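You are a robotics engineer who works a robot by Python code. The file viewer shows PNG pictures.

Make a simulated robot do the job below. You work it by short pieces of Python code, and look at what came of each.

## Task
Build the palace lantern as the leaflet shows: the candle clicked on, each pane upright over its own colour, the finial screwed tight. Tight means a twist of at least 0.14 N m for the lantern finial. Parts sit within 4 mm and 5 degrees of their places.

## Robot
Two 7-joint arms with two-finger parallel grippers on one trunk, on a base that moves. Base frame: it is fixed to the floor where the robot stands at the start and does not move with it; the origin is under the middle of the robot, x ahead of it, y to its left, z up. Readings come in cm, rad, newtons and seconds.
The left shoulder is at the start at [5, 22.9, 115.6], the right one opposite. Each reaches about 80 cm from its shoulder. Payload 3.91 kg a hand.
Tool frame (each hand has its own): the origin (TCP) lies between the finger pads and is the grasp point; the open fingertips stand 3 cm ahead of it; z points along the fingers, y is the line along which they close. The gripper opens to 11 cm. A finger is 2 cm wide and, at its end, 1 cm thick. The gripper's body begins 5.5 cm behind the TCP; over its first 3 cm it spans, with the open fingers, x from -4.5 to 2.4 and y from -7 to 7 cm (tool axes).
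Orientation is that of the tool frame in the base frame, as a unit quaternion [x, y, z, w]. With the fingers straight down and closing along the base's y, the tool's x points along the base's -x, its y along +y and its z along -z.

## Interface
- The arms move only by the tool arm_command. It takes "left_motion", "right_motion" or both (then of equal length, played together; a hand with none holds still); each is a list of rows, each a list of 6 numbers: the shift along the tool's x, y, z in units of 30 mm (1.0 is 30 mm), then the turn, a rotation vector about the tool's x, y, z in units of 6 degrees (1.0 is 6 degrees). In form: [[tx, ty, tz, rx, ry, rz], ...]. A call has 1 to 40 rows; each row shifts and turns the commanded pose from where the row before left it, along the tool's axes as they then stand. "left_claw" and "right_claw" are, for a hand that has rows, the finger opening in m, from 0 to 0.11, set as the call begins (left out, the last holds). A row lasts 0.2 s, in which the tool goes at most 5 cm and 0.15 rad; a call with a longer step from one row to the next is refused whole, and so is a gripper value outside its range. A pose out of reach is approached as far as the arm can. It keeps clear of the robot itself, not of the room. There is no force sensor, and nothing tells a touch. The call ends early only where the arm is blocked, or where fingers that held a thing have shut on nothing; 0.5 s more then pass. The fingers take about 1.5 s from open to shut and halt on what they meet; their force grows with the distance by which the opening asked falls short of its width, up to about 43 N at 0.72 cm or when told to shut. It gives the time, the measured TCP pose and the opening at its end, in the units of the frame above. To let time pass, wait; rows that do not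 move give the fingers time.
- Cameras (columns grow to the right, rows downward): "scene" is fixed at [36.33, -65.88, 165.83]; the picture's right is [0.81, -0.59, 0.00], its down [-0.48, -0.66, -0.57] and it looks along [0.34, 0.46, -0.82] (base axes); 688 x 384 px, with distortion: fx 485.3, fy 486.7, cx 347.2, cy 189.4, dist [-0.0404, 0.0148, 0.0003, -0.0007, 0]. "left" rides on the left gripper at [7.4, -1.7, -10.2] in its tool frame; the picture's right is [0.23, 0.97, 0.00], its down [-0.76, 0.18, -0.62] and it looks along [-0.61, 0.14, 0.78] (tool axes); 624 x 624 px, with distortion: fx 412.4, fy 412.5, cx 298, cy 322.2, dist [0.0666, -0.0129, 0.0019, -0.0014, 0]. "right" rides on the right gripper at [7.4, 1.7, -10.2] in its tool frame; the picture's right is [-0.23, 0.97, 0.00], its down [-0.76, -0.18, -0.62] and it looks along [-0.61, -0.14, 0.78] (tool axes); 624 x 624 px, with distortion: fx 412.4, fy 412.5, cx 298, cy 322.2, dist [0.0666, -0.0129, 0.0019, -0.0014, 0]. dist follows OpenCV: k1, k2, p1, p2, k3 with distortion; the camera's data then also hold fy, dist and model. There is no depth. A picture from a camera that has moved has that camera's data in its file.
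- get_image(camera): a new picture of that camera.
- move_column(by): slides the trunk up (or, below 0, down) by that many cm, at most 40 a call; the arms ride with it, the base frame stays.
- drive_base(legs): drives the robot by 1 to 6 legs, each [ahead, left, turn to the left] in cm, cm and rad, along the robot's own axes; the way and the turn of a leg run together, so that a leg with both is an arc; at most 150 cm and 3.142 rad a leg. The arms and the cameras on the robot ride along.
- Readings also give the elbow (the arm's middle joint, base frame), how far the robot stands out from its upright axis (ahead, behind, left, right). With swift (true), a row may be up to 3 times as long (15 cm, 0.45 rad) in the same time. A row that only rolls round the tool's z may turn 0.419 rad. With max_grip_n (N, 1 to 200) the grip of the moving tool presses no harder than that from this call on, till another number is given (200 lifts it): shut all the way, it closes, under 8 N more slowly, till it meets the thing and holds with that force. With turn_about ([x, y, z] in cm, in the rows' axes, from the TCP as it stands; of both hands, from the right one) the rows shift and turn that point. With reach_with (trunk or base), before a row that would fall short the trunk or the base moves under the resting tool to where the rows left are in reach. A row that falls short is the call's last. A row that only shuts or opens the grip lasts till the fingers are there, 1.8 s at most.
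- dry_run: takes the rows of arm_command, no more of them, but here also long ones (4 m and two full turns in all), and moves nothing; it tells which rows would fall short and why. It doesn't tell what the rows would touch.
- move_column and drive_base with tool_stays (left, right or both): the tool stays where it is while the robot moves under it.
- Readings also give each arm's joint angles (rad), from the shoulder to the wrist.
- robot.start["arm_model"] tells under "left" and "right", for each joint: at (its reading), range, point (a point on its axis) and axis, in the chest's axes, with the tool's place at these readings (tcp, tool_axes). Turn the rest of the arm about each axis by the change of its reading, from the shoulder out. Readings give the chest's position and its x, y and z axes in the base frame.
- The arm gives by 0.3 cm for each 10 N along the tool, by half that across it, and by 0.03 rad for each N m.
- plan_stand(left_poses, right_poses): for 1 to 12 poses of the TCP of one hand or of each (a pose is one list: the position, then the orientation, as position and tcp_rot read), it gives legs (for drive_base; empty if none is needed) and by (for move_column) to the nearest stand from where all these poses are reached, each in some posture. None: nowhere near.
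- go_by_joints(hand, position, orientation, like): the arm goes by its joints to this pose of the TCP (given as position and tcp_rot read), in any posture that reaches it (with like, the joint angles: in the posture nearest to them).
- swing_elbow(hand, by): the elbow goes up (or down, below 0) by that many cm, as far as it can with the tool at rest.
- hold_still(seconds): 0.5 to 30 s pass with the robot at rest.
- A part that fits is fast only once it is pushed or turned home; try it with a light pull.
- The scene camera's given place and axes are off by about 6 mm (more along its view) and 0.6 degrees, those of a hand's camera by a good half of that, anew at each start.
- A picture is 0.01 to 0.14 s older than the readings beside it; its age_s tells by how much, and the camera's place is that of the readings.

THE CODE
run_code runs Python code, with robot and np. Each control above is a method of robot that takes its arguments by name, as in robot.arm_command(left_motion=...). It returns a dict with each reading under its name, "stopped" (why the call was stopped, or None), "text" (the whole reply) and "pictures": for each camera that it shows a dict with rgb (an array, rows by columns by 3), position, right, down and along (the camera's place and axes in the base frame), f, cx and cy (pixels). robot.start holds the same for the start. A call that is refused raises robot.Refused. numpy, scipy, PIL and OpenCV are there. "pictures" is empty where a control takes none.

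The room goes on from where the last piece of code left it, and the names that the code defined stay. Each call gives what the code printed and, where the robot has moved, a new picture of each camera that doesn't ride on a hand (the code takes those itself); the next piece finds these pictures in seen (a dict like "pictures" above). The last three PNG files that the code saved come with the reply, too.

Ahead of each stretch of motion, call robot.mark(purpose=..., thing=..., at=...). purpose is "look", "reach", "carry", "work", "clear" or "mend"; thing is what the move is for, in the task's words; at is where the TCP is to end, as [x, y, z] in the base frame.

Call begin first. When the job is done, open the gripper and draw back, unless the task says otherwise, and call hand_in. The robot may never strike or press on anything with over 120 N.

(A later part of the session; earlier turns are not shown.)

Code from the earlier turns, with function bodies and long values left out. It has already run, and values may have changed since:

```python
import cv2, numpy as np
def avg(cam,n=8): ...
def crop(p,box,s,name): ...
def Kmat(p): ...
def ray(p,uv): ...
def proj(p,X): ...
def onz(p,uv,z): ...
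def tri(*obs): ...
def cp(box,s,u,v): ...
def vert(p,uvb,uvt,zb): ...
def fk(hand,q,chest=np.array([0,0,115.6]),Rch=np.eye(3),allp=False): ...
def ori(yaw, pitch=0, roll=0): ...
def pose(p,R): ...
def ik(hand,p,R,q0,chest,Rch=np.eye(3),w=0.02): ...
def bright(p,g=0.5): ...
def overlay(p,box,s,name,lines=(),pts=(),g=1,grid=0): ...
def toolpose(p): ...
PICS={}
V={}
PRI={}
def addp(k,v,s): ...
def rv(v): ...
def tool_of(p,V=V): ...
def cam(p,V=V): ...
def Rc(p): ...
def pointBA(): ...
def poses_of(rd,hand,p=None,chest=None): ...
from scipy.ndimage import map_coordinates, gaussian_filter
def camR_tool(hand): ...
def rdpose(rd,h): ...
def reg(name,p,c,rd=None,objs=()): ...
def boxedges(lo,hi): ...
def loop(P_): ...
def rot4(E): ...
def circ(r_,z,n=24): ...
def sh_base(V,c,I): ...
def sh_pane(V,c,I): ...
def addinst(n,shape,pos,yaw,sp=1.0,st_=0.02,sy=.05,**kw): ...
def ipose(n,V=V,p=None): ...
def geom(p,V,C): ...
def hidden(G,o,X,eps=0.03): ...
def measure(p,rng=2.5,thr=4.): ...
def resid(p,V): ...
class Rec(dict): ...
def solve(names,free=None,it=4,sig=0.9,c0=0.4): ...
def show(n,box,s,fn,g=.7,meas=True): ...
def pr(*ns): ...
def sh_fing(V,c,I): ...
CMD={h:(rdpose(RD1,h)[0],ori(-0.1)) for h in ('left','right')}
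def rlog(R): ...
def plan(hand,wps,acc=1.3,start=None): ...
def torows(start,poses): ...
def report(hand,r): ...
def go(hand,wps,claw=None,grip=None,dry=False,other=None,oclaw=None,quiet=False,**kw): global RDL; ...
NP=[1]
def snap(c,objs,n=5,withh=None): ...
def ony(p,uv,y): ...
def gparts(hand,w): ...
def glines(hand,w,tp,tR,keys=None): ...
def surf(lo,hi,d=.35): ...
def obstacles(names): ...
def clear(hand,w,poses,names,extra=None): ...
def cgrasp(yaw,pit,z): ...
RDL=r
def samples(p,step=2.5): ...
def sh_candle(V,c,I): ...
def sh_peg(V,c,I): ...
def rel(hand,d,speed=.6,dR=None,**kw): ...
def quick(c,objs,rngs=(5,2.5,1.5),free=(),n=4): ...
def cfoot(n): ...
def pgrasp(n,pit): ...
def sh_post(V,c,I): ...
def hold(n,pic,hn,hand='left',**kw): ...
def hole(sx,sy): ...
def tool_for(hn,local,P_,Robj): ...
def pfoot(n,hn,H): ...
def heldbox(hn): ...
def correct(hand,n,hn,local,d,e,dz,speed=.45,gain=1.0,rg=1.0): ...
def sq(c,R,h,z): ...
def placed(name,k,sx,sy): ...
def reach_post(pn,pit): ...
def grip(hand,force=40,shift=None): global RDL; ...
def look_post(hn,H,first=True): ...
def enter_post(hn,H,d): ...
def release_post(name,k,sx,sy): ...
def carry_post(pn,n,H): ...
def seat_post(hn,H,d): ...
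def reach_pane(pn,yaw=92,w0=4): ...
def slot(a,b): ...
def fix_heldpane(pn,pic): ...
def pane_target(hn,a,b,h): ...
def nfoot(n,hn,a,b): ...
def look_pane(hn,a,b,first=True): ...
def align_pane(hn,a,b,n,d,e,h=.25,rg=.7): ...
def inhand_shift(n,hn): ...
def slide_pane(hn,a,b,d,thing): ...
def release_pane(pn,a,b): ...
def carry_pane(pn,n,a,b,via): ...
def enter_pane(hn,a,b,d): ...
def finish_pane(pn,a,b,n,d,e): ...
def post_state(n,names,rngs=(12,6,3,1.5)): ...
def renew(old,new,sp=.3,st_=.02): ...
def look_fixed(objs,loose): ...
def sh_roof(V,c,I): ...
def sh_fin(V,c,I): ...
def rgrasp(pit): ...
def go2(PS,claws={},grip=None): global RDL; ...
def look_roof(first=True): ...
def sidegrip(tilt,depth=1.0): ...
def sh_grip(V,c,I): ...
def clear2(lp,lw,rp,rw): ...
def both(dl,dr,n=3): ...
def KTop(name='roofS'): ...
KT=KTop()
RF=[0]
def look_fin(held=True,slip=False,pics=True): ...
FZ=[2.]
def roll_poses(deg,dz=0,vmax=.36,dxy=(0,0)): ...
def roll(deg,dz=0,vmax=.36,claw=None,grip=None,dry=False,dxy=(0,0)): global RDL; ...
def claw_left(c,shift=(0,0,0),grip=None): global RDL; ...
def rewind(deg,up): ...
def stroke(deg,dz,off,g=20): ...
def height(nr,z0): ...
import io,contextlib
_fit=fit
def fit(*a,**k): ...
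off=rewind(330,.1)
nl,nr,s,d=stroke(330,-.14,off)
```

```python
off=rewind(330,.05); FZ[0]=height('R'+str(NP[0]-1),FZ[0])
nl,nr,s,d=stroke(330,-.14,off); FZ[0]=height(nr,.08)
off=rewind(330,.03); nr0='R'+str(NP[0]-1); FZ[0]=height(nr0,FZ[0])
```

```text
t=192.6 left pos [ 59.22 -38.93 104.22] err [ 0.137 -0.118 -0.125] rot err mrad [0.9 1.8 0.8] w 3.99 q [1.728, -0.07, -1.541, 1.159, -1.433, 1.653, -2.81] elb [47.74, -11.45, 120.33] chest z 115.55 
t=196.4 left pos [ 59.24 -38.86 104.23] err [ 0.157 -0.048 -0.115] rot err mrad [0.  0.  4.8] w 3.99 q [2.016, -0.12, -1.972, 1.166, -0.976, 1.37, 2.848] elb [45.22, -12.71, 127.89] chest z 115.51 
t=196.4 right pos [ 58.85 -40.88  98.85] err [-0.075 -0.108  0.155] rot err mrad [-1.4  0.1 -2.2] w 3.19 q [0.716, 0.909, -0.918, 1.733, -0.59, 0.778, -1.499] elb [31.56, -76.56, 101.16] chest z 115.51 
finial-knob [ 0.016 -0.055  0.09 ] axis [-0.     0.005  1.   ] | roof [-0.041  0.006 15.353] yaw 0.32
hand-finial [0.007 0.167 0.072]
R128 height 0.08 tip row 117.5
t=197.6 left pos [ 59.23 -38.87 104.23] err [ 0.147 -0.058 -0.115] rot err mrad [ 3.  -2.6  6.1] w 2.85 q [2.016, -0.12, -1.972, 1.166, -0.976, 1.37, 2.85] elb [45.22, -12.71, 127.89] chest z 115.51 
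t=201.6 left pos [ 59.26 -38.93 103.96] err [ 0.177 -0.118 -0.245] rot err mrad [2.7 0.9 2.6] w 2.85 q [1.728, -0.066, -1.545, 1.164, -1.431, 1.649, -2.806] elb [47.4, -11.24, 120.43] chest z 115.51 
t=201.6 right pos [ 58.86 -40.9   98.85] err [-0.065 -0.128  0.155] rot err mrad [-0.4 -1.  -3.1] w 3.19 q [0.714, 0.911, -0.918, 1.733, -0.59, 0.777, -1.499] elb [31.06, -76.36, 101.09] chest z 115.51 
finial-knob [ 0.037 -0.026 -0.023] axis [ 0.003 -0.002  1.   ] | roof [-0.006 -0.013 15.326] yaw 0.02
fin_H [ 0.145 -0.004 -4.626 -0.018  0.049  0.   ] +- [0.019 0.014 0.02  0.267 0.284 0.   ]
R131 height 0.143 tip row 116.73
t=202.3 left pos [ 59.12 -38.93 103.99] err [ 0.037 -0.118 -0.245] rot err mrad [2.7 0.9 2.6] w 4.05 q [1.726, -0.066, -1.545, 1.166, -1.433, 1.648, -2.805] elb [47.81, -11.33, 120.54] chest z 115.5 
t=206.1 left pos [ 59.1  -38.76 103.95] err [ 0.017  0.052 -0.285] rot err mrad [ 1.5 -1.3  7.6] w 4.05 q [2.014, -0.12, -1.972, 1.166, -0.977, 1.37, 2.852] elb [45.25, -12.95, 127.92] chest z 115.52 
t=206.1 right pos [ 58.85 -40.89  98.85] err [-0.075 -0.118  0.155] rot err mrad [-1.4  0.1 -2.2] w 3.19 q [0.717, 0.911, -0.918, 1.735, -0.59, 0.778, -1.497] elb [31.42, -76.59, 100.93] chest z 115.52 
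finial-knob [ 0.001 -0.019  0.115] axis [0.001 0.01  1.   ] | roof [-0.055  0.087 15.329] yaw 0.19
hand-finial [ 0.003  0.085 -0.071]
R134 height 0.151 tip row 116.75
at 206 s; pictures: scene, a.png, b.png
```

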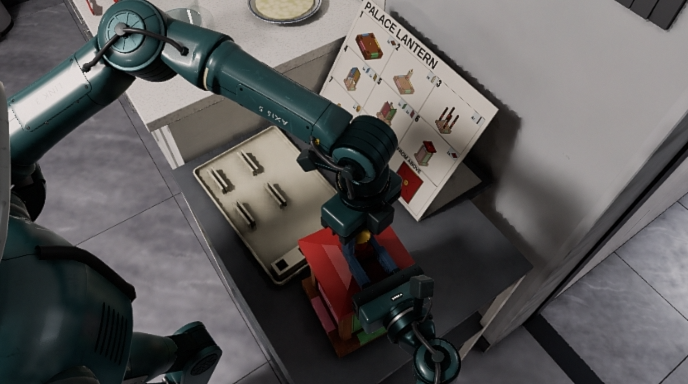

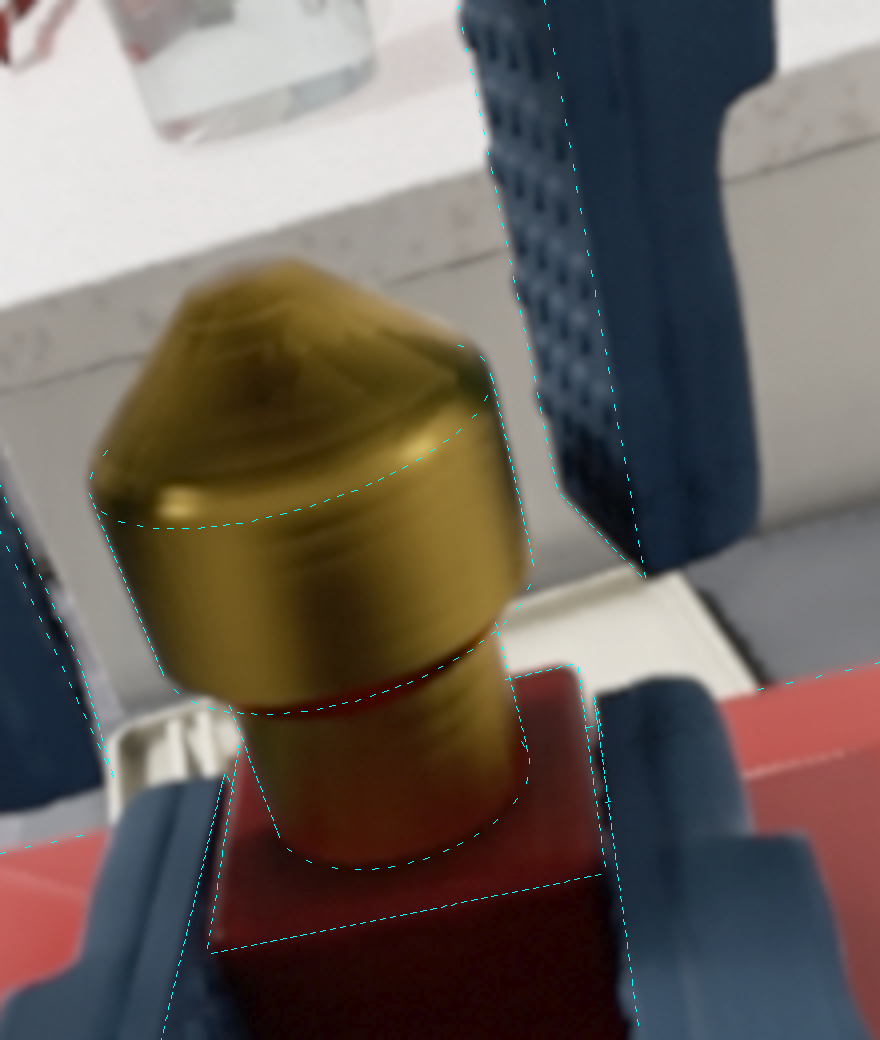

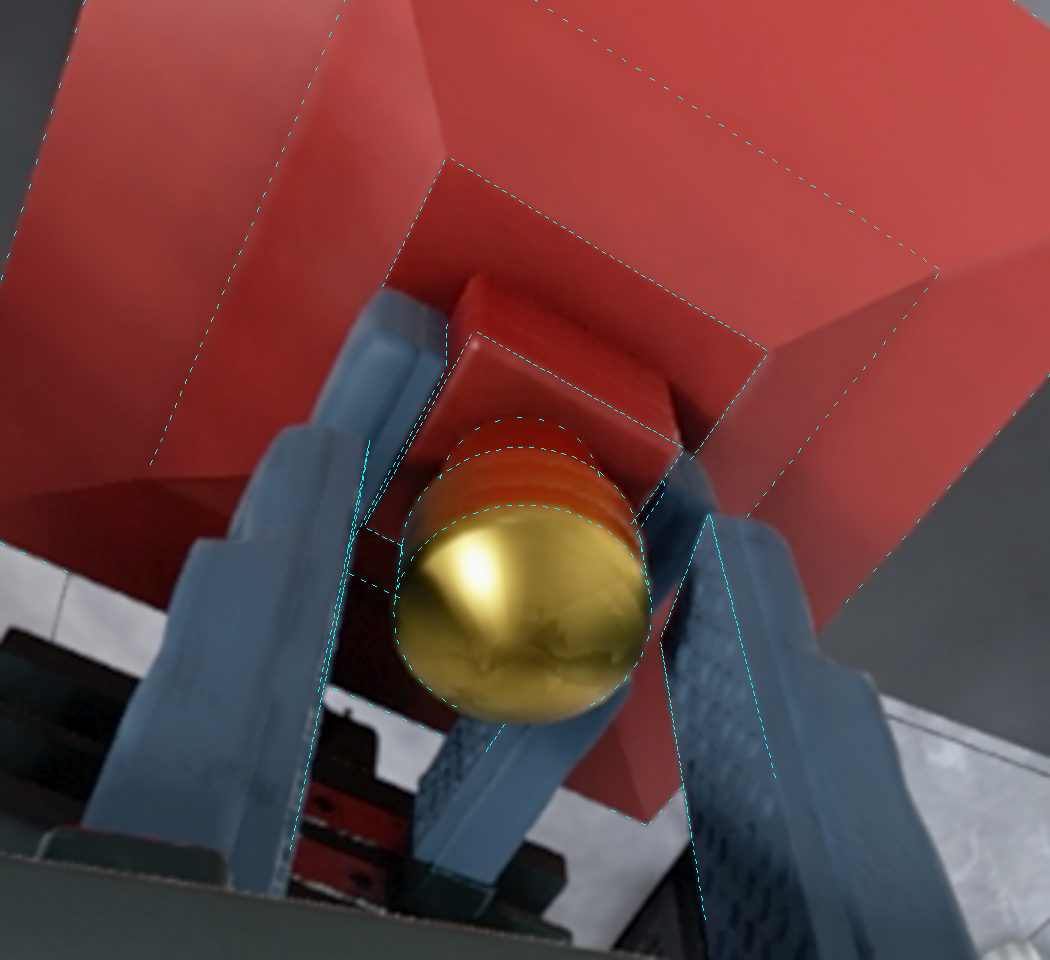

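```python
import inspect
robot.mark(purpose='work',thing='finial',at=[59.1,-38.76,103.9])
r=claw_left(0,grip=20); assert 2.7<r['left_gripper_width']<3.1
roll(130,-0.04,vmax=.3)
nl,nr,s,d=look_fin(slip=True)
print(nl,nr)
```

```text
t=207.3 left pos [ 59.11 -38.74 104.  ] err [ 0.027  0.072 -0.235] rot err mrad [ 0.   0.  10.4] w 2.85 q [2.014, -0.12, -1.97, 1.166, -0.977, 1.372, 2.854] elb [45.25, -12.95, 127.92] chest z 115.52 
t=209.7 left pos [ 59.11 -38.81 103.96] err [ 0.027  0.002 -0.235] rot err mrad [ 3.8 -1.1  5.5] w 2.85 q [1.857, -0.079, -1.733, 1.162, -1.239, 1.522, 0.658] elb [46.84, -11.6, 123.85] chest z 115.52 
t=209.7 right pos [ 58.81 -40.86  98.85] err [-0.115 -0.088  0.155] rot err mrad [-0.4 -1.  -3.1] w 3.19 q [0.716, 0.913, -0.918, 1.737, -0.592, 0.775, -1.496] elb [31.29, -76.53, 101.23] chest z 115.52 
finial-knob [0.027 0.025 0.103] axis [ 0.003 -0.001  1.   ] | roof [-0.081  0.147 15.325] yaw -0.01
fin_H [ 0.061 -0.016 -4.488  0.242 -0.175  0.   ] +- [0.016 0.014 0.022 0.266 0.268 0.   ]
L136 R137
at 210 s; pictures: scene, a.png, b.png
```

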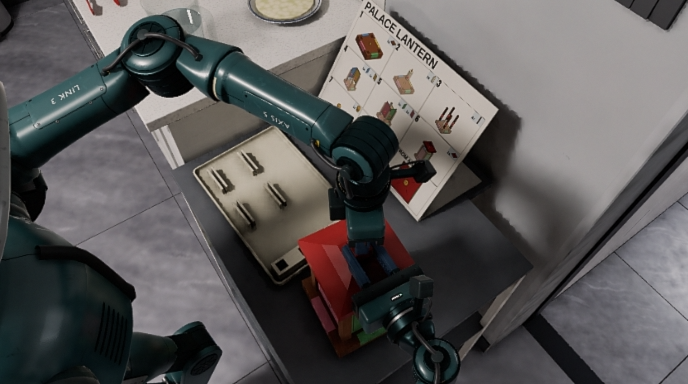

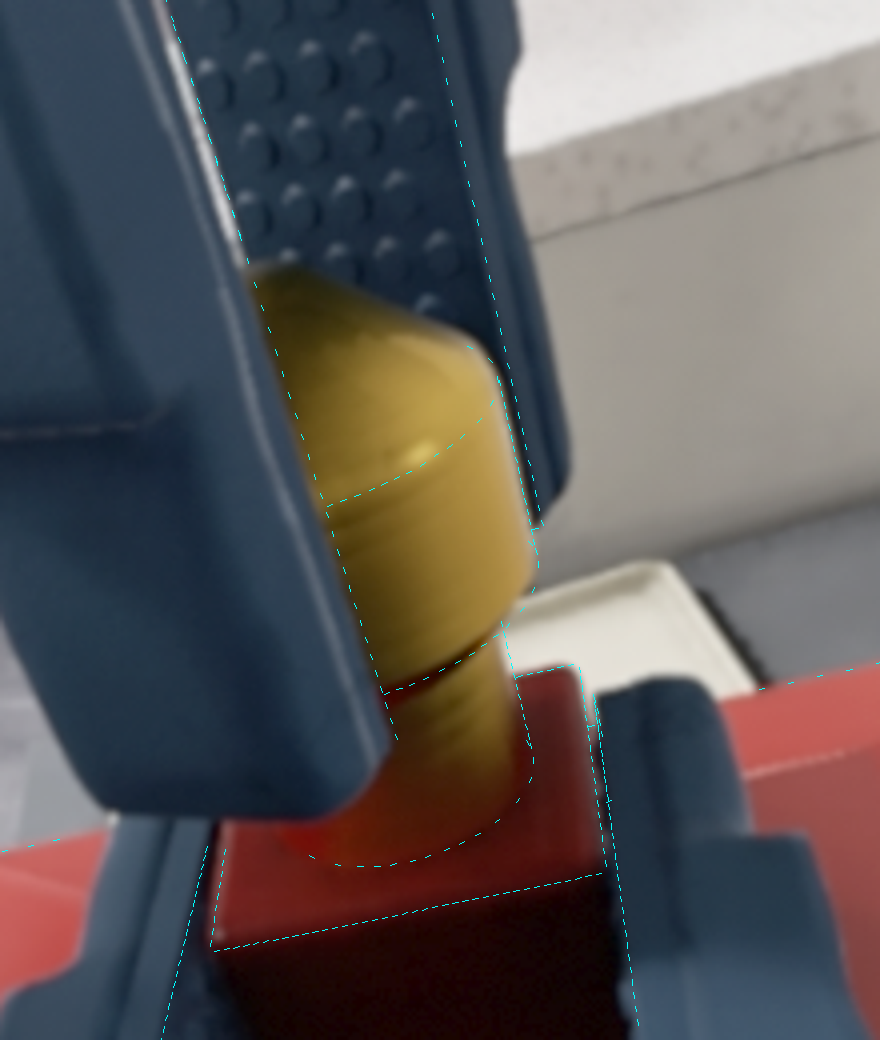

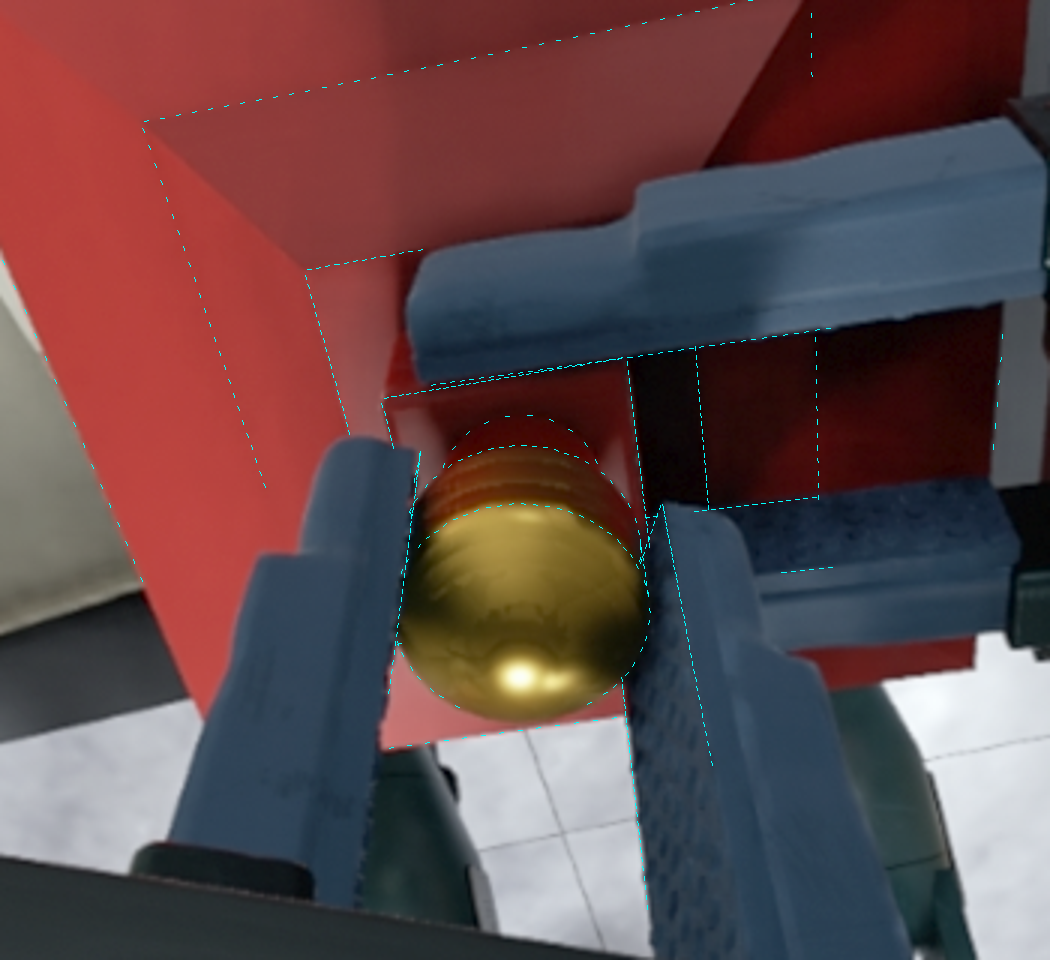

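```python
def errs():
    o=[]
    for h in ('left','right'):
        p,R=rdpose(RDL,h); o.append(rlog(R@CMD[h][1].T)[2]*1000)
    return o
tot=130
for i in range(4):
    roll(50,-0.016,vmax=.14); tot+=50
    e=errs(); print(tot,np.round(e,1))
    if e[0]>11 or e[1]<-7: break
nl,nr,s,d=look_fin(slip=True)
print(nl,nr, RDL["left joints allow a turn about the tool's z of"])
```

```text
t=211.5 left pos [ 59.05 -38.73 103.91] err [-0.033  0.082 -0.269] rot err mrad [ 4.3 -1.1  8.9] w 2.85 q [1.813, -0.072, -1.669, 1.164, -1.306, 1.567, -0.199] elb [47.36, -11.36, 122.75] chest z 115.52 
t=211.5 right pos [ 58.8  -40.89  98.86] err [-0.125 -0.118  0.165] rot err mrad [-1.4 -0.  -6.2] w 3.19 q [0.714, 0.915, -0.918, 1.738, -0.592, 0.773, -1.496] elb [31.29, -76.53, 101.23] chest z 115.52 
180 [ 8.9 -6.2]
t=213.2 left pos [ 59.08 -38.81 103.92] err [-0.003  0.002 -0.243] rot err mrad [ 2.4 -5.5  7.2] w 2.85 q [1.777, -0.068, -1.614, 1.166, -1.363, 1.599, -1.063] elb [47.29, -11.34, 121.74] chest z 115.52 
t=213.2 right pos [ 58.84 -40.86  98.85] err [-0.085 -0.088  0.155] rot err mrad [ -1.4  -0.2 -10.2] w 3.19 q [0.714, 0.913, -0.918, 1.738, -0.592, 0.77, -1.496] elb [31.29, -76.53, 101.23] chest z 115.52 
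230 [  7.2 -10.2]
finial-knob [-0.021 -0.003  0.087] axis [-0.005  0.     1.   ] | roof [-0.052  0.102 15.328] yaw -0.19
fin_H [ 0.04   0.001 -4.455 -0.06  -0.009  0.   ] +- [0.019 0.015 0.024 0.267 0.283 0.   ]
L139 R140 [1.92, -4.189]
at 213 s; pictures: scene, a.png, b.png
```

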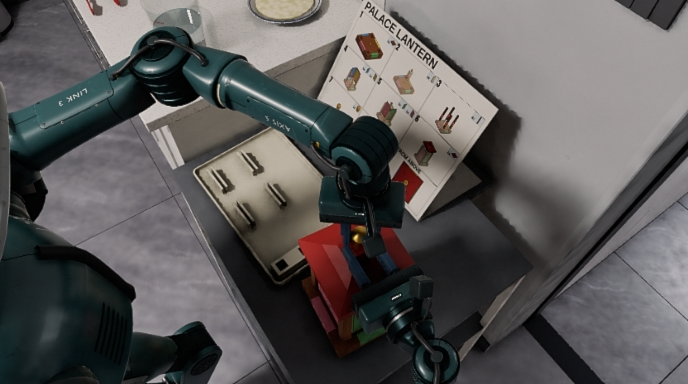

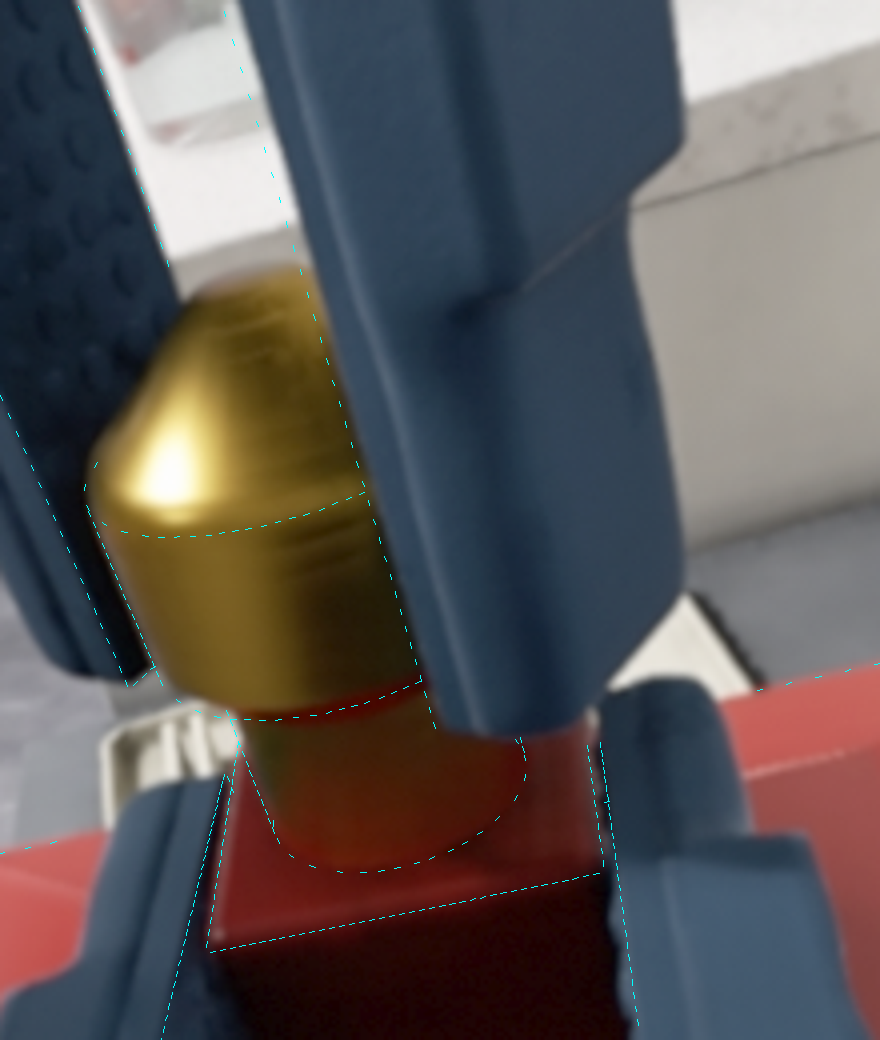

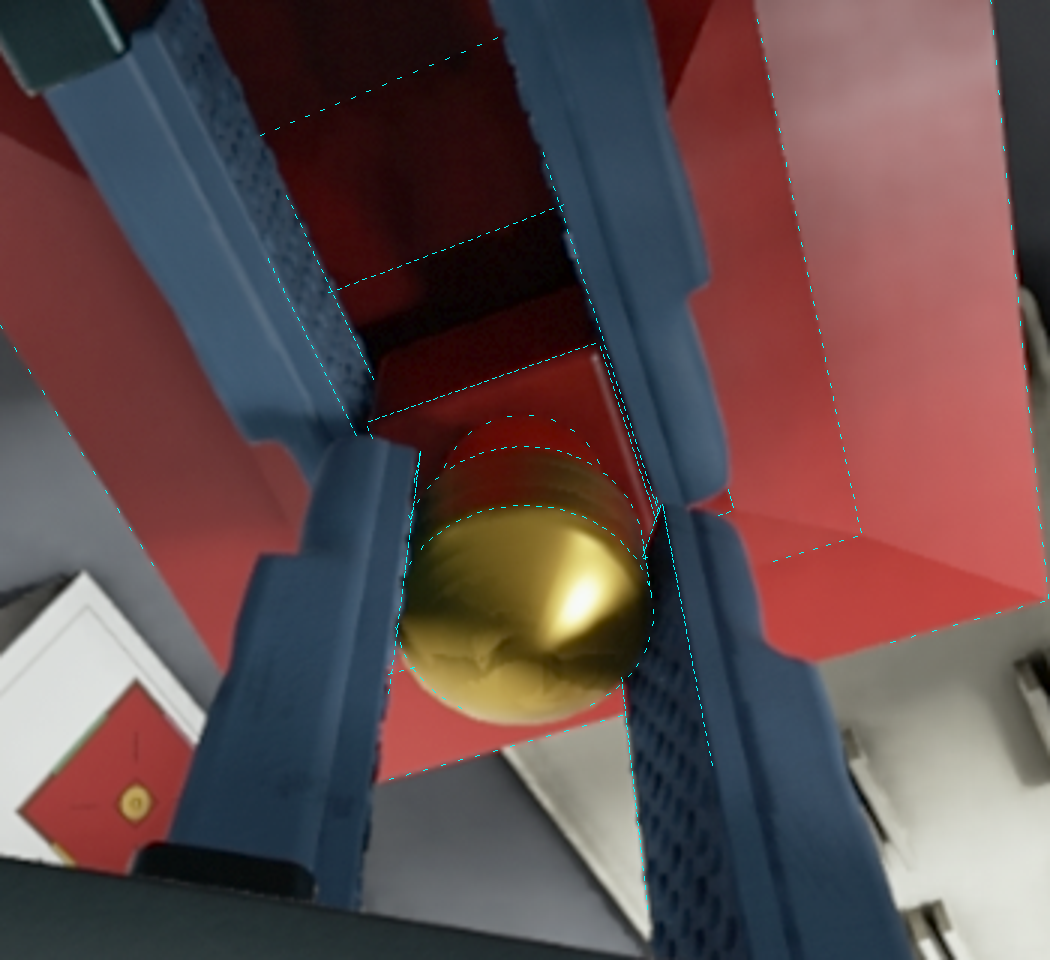

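```python
import cv2
from PIL import Image
names=[k for k in PICS if k[0]=='L'][-4:]; print(names)
ims=[]
for n in names:
    g=np.clip(PICS[n]['rgb'],0,255).astype(np.uint8)[215:335,245:365]
    g=(255*(g/255.)**0.7).astype(np.uint8)
    ims.append(cv2.resize(g,None,fx=5,fy=5,interpolation=cv2.INTER_CUBIC))
Image.fromarray(np.vstack([np.hstack(ims[:2]),np.hstack(ims[2:])])).save('a.png')
rn=[k for k in PICS if k[0]=='R'][-12:]; print(rn)
Image.fromarray(np.clip(PICS[rn[-1]]['rgb'],0,255).astype(np.uint8)).resize((1000,1000)).save('b.png')
for n in rn:
    p,R=tool_of(PICS[n]); print(n,p,np.round(rlog(R@CMD['right'][1].T)*1000,1))
for n in [k for k in PICS if k[0]=='L'][-12:]:
    p,R=tool_of(PICS[n]); print(n,p,round(np.degrees(np.arctan2(R[1,0],R[0,0])),3))
print(PICS[rn[-1]].keys())
```

```text
['L130', 'L133', 'L136', 'L139']
['R107', 'R110', 'R113', 'R116', 'R119', 'R122', 'R125', 'R128', 'R131', 'R134', 'R137', 'R140']
R107 [ 58.839 -41.04   98.654] [-1.4 -0.9 -1.5]
R110 [ 58.77  -41.102  98.673] [-5.   0.2 -0.6]
R113 [ 58.765 -41.062  98.674] [-3.   0.  -1.2]
R116 [ 58.816 -41.047  98.663] [-1.7 -0.4 -0.3]
R119 [ 58.823 -41.067  98.652] [-2.  -0.7 -3.5]
R122 [ 58.795 -41.042  98.676] [-1.2 -0.8 -1.9]
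R125 [ 58.899 -41.002  98.664] [-1.7 -0.2 -3.3]
R128 [ 58.845 -40.95   98.723] [-2.2  0.8 -1.6]
R131 [ 58.878 -40.977  98.695] [-2.1  0.2 -3.4]
R134 [ 58.824 -40.925  98.717] [-2.3  0.9 -1.8]
R137 [ 58.791 -40.882  98.717] [-2.1  0.3 -3.4]
R140 [ 58.836 -40.881  98.693] [-2.1  0.9 -8. ]
L106 [ 59.091 -38.918 104.85 ] 85.018
L109 [ 59.058 -38.998 104.453] 85.013
L112 [ 59.045 -38.936 104.378] 140.086
L115 [ 59.088 -38.878 104.335] 98.207
L118 [ 59.104 -38.959 104.141] 127.809
L121 [ 59.088 -38.868 104.215] 98.113
L124 [ 59.141 -38.87  104.121] 128.276
L127 [ 59.16  -38.806 104.131] 98.342
L130 [ 59.132 -38.852 104.006] 128.207
L133 [ 59.124 -38.773 103.989] 98.426
L136 [ 59.155 -38.819 103.993] -31.656
L139 [ 59.057 -38.852 103.946] -131.635
dict_keys(['position', 'right', 'down', 'along', 'f', 'cx', 'cy', 'fy', 'dist', 'model', 'age_s', 'rgb', 'cam', 'name', 'objs', 'meas', 'rd', 'raw', 'tp', 'tR', 'w', 'Rc', 'sm', 'with'])
at 213 s; pictures: a.png, b.png
```

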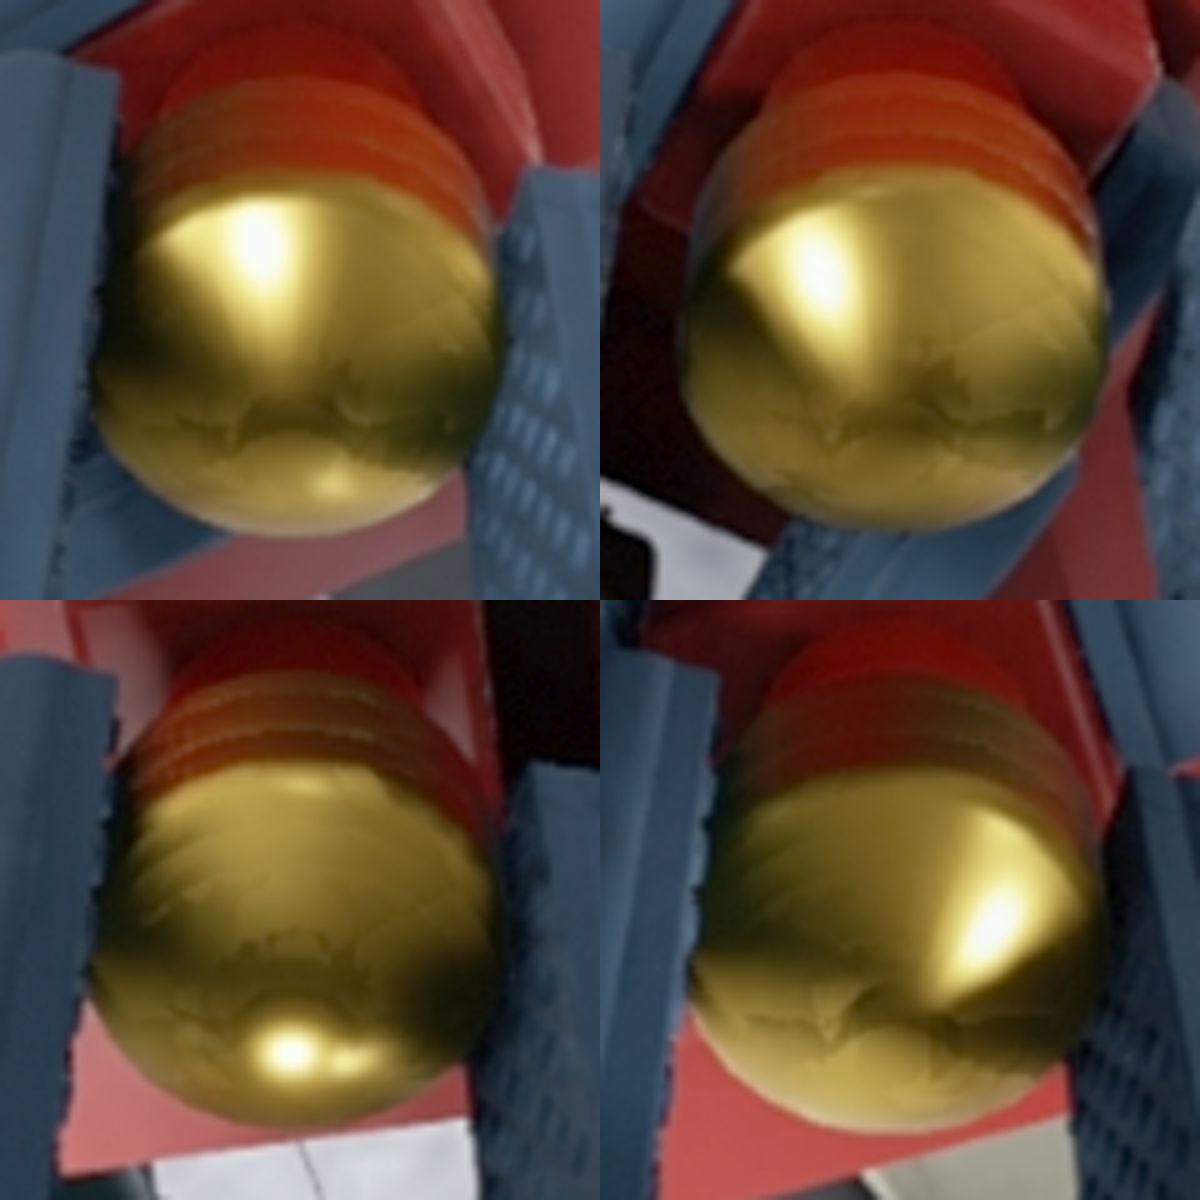

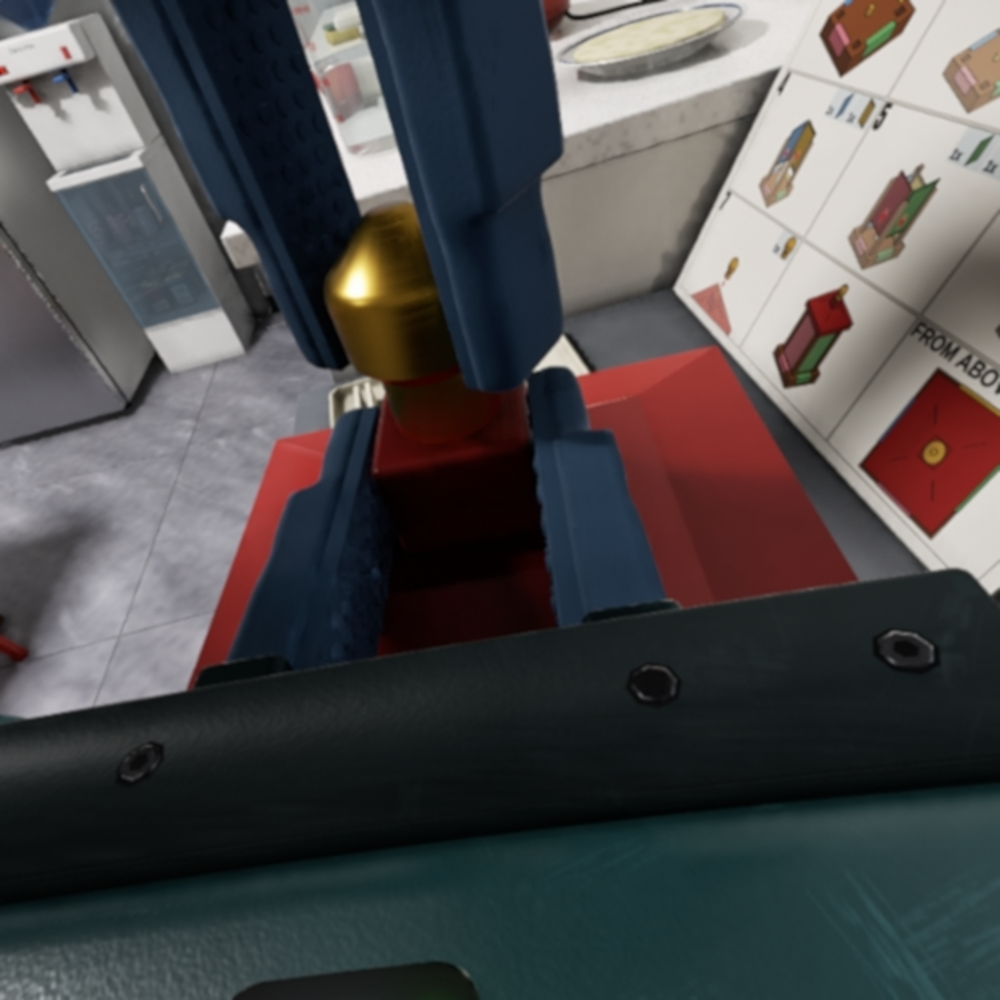

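```python
roll(24,-0.008,vmax=.11); tot+=24
print(tot,np.round(errs(),1))
nl,nr,s,d=look_fin(slip=True)
def ryaw(n):
    p,R=tool_of(PICS[n]); return p,np.round(rlog(R@CMD['right'][1].T)*1000,1)
print(nr,ryaw(nr))
p,R=tool_of(PICS[nl]); print(nl,p,round(np.degrees(np.arctan2(R[1,0],R[0,0])),3), np.round(rlog(R@CMD['left'][1].T)*1000,1))
# shift of far background in the right camera against the unloaded picture
def bgshift(a,b,box):
    x0,y0,x1,y1=box
    A=PICS[a]['rgb'].astype(np.float32).mean(2); B=PICS[b]['rgb'].astype(np.float32).mean(2)
    W=np.array([[1,0,0],[0,1,0]],np.float32)
    cc,W=cv2.findTransformECC(A[y0:y1,x0:x1].copy(),B[y0:y1,x0:x1].copy(),W,cv2.MOTION_TRANSLATION,(3,100,1e-7),None,3)
    return round(cc,3),np.round(W[:,2],2)
for n in [k for k in PICS if k[0]=='R'][-9:]:
    print(n,bgshift('R134',n,(5,30,90,230)),bgshift('R134',n,(440,130,540,250)))
```

```text
t=214.5 left pos [ 59.14 -38.78 103.91] err [ 0.057  0.032 -0.245] rot err mrad [2.  0.4 4.1] w 2.85 q [1.761, -0.07, -1.593, 1.161, -1.384, 1.618, -1.484] elb [47.17, -11.05, 120.96] chest z 115.52 
t=214.5 right pos [ 58.85 -40.87  98.85] err [-0.075 -0.098  0.155] rot err mrad [-0.4 -1.1 -7.1] w 3.19 q [0.716, 0.911, -0.918, 1.737, -0.592, 0.773, -1.496] elb [31.29, -76.53, 101.23] chest z 115.52 
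254 [ 4.1 -7.1]
finial-knob [-0.016 -0.02   0.18 ] axis [-0.002 -0.006  1.   ] | roof [-0.038  0.12  15.325] yaw -0.07
fin_H [-0.031 -0.014 -4.374  0.058 -0.121  0.   ] +- [0.016 0.015 0.022 0.28  0.272 0.   ]
R143 (array([ 58.837, -40.889,  98.701]), array([-1.8,  0.1, -5.9]))
L142 [ 59.137 -38.812 103.955] -155.685 [ 3.9 -0.8  5.5]
R119 (0.756, array([26.58, -7.64], dtype=float32)) (0.991, array([-0.59,  0.  ], dtype=float32))
R122 (0.975, array([ 1.55, -0.53], dtype=float32)) (1.0, array([0.09, 0.01], dtype=float32))
R125 (0.761, array([25.15, -7.37], dtype=float32)) (0.98, array([-1.45, -0.32], dtype=float32))
R128 (0.963, array([ 2.63, -0.61], dtype=float32)) (0.999, array([0.15, 0.12], dtype=float32))
R131 (0.763, array([26.21, -7.23], dtype=float32)) (0.99, array([-0.86, -0.01], dtype=float32))
R134 (1.0, array([-0., -0.], dtype=float32)) (1.0, array([-0.,  0.], dtype=float32))
R137 (0.639, array([ 38.38, -10.66], dtype=float32)) (0.99, array([-0.45, -0.11], dtype=float32))
R140 (0.595, array([28.53, -8.05], dtype=float32)) (0.991, array([-2.08, -0.04], dtype=float32))
R143 (0.259, array([ 0.94, -0.21], dtype=float32)) (0.986, array([-1.44,  0.06], dtype=float32))
at 214 s; pictures: scene, a.png, b.png
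```

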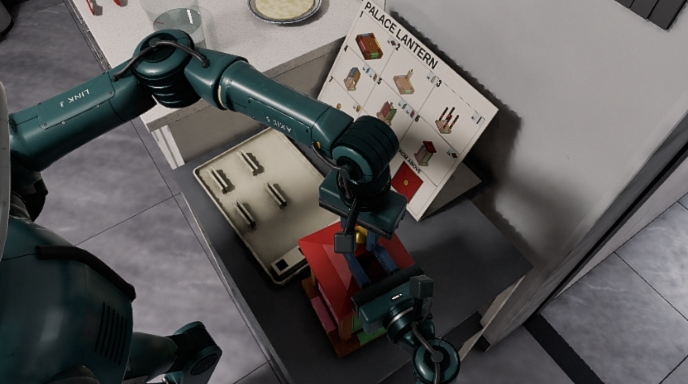

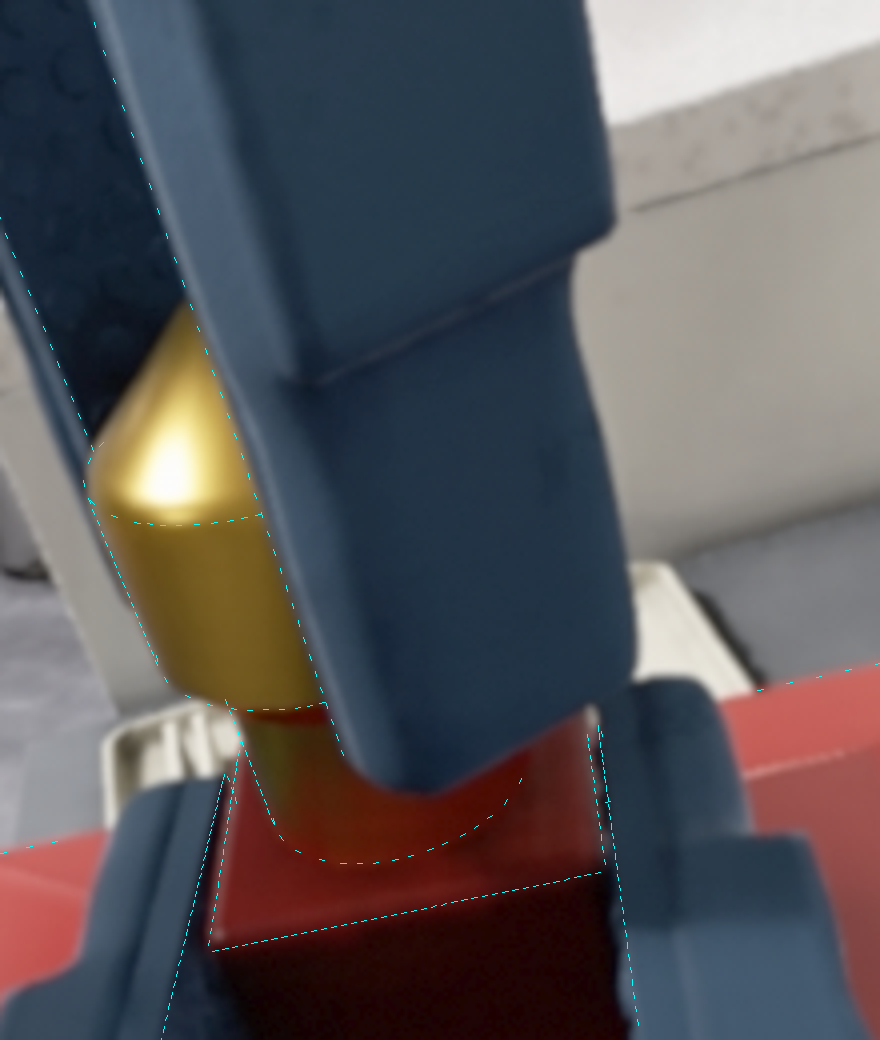

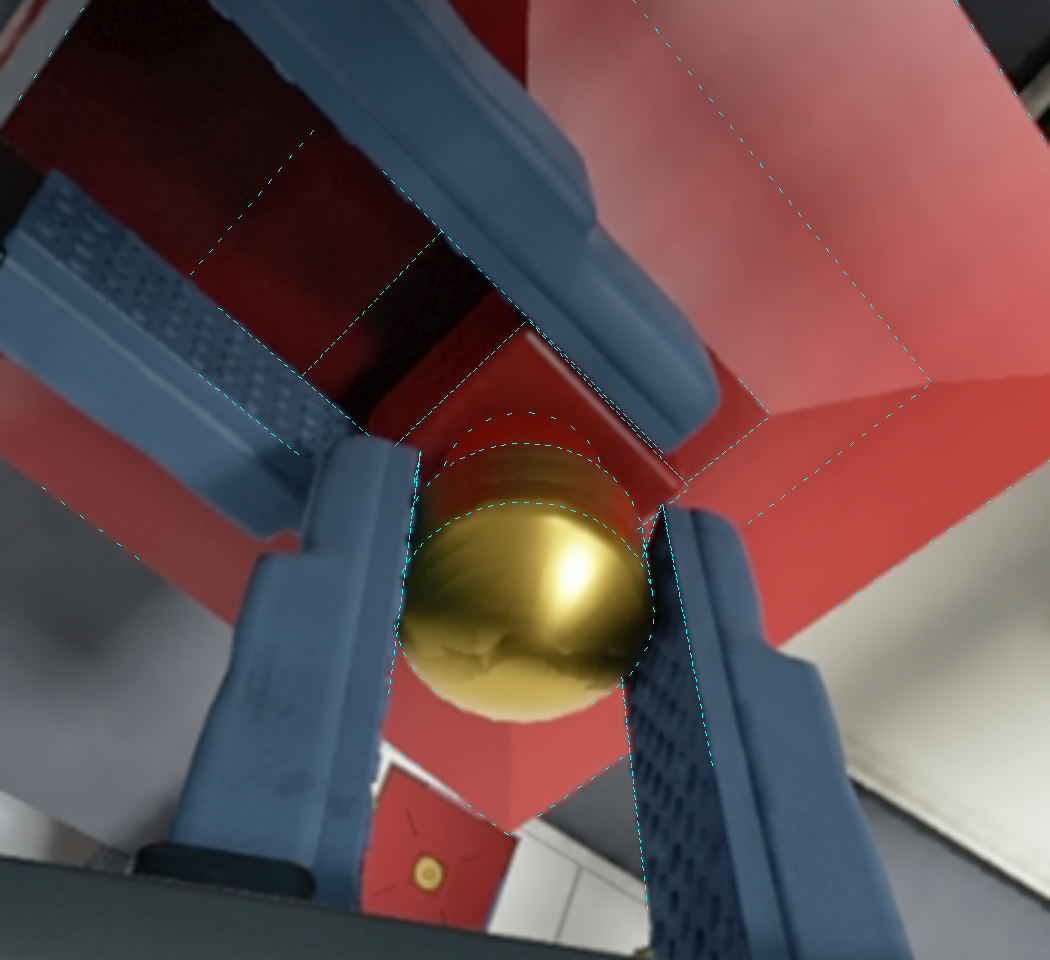

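```python
def tile(names,box,sc,gam=.7,cols=2,file='a.png'):
    ims=[]
    for n in names:
        g=np.clip(PICS[n]['rgb'],0,255).astype(np.float32)[box[1]:box[3],box[0]:box[2]]
        g=255*(g/255.)**gam
        g=np.clip(cv2.resize(g,None,fx=sc,fy=sc,interpolation=cv2.INTER_CUBIC),0,255).astype(np.uint8)
        cv2.putText(g,n,(5,20),0,.7,(0,255,255),2); ims.append(g)
    while len(ims)%cols: ims.append(ims[0]*0)
    Image.fromarray(np.vstack([np.hstack(ims[i:i+cols]) for i in range(0,len(ims),cols)])).save(file)
tile(['R122','R128','R134','R137','R140','R143'],(190,105,330,295),3.5,cols=3)
tile(['L133','L136','L139','L142'],(255,210,355,330),6,file='b.png')
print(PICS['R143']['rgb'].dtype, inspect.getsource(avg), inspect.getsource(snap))
```

```text
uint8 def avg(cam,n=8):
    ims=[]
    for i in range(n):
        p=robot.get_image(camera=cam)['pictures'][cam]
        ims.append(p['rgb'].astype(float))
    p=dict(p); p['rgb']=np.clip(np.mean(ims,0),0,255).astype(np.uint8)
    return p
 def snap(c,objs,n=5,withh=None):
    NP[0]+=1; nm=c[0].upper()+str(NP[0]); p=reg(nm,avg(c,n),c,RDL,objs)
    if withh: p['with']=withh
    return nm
at 214 s; pictures: a.png, b.png
```

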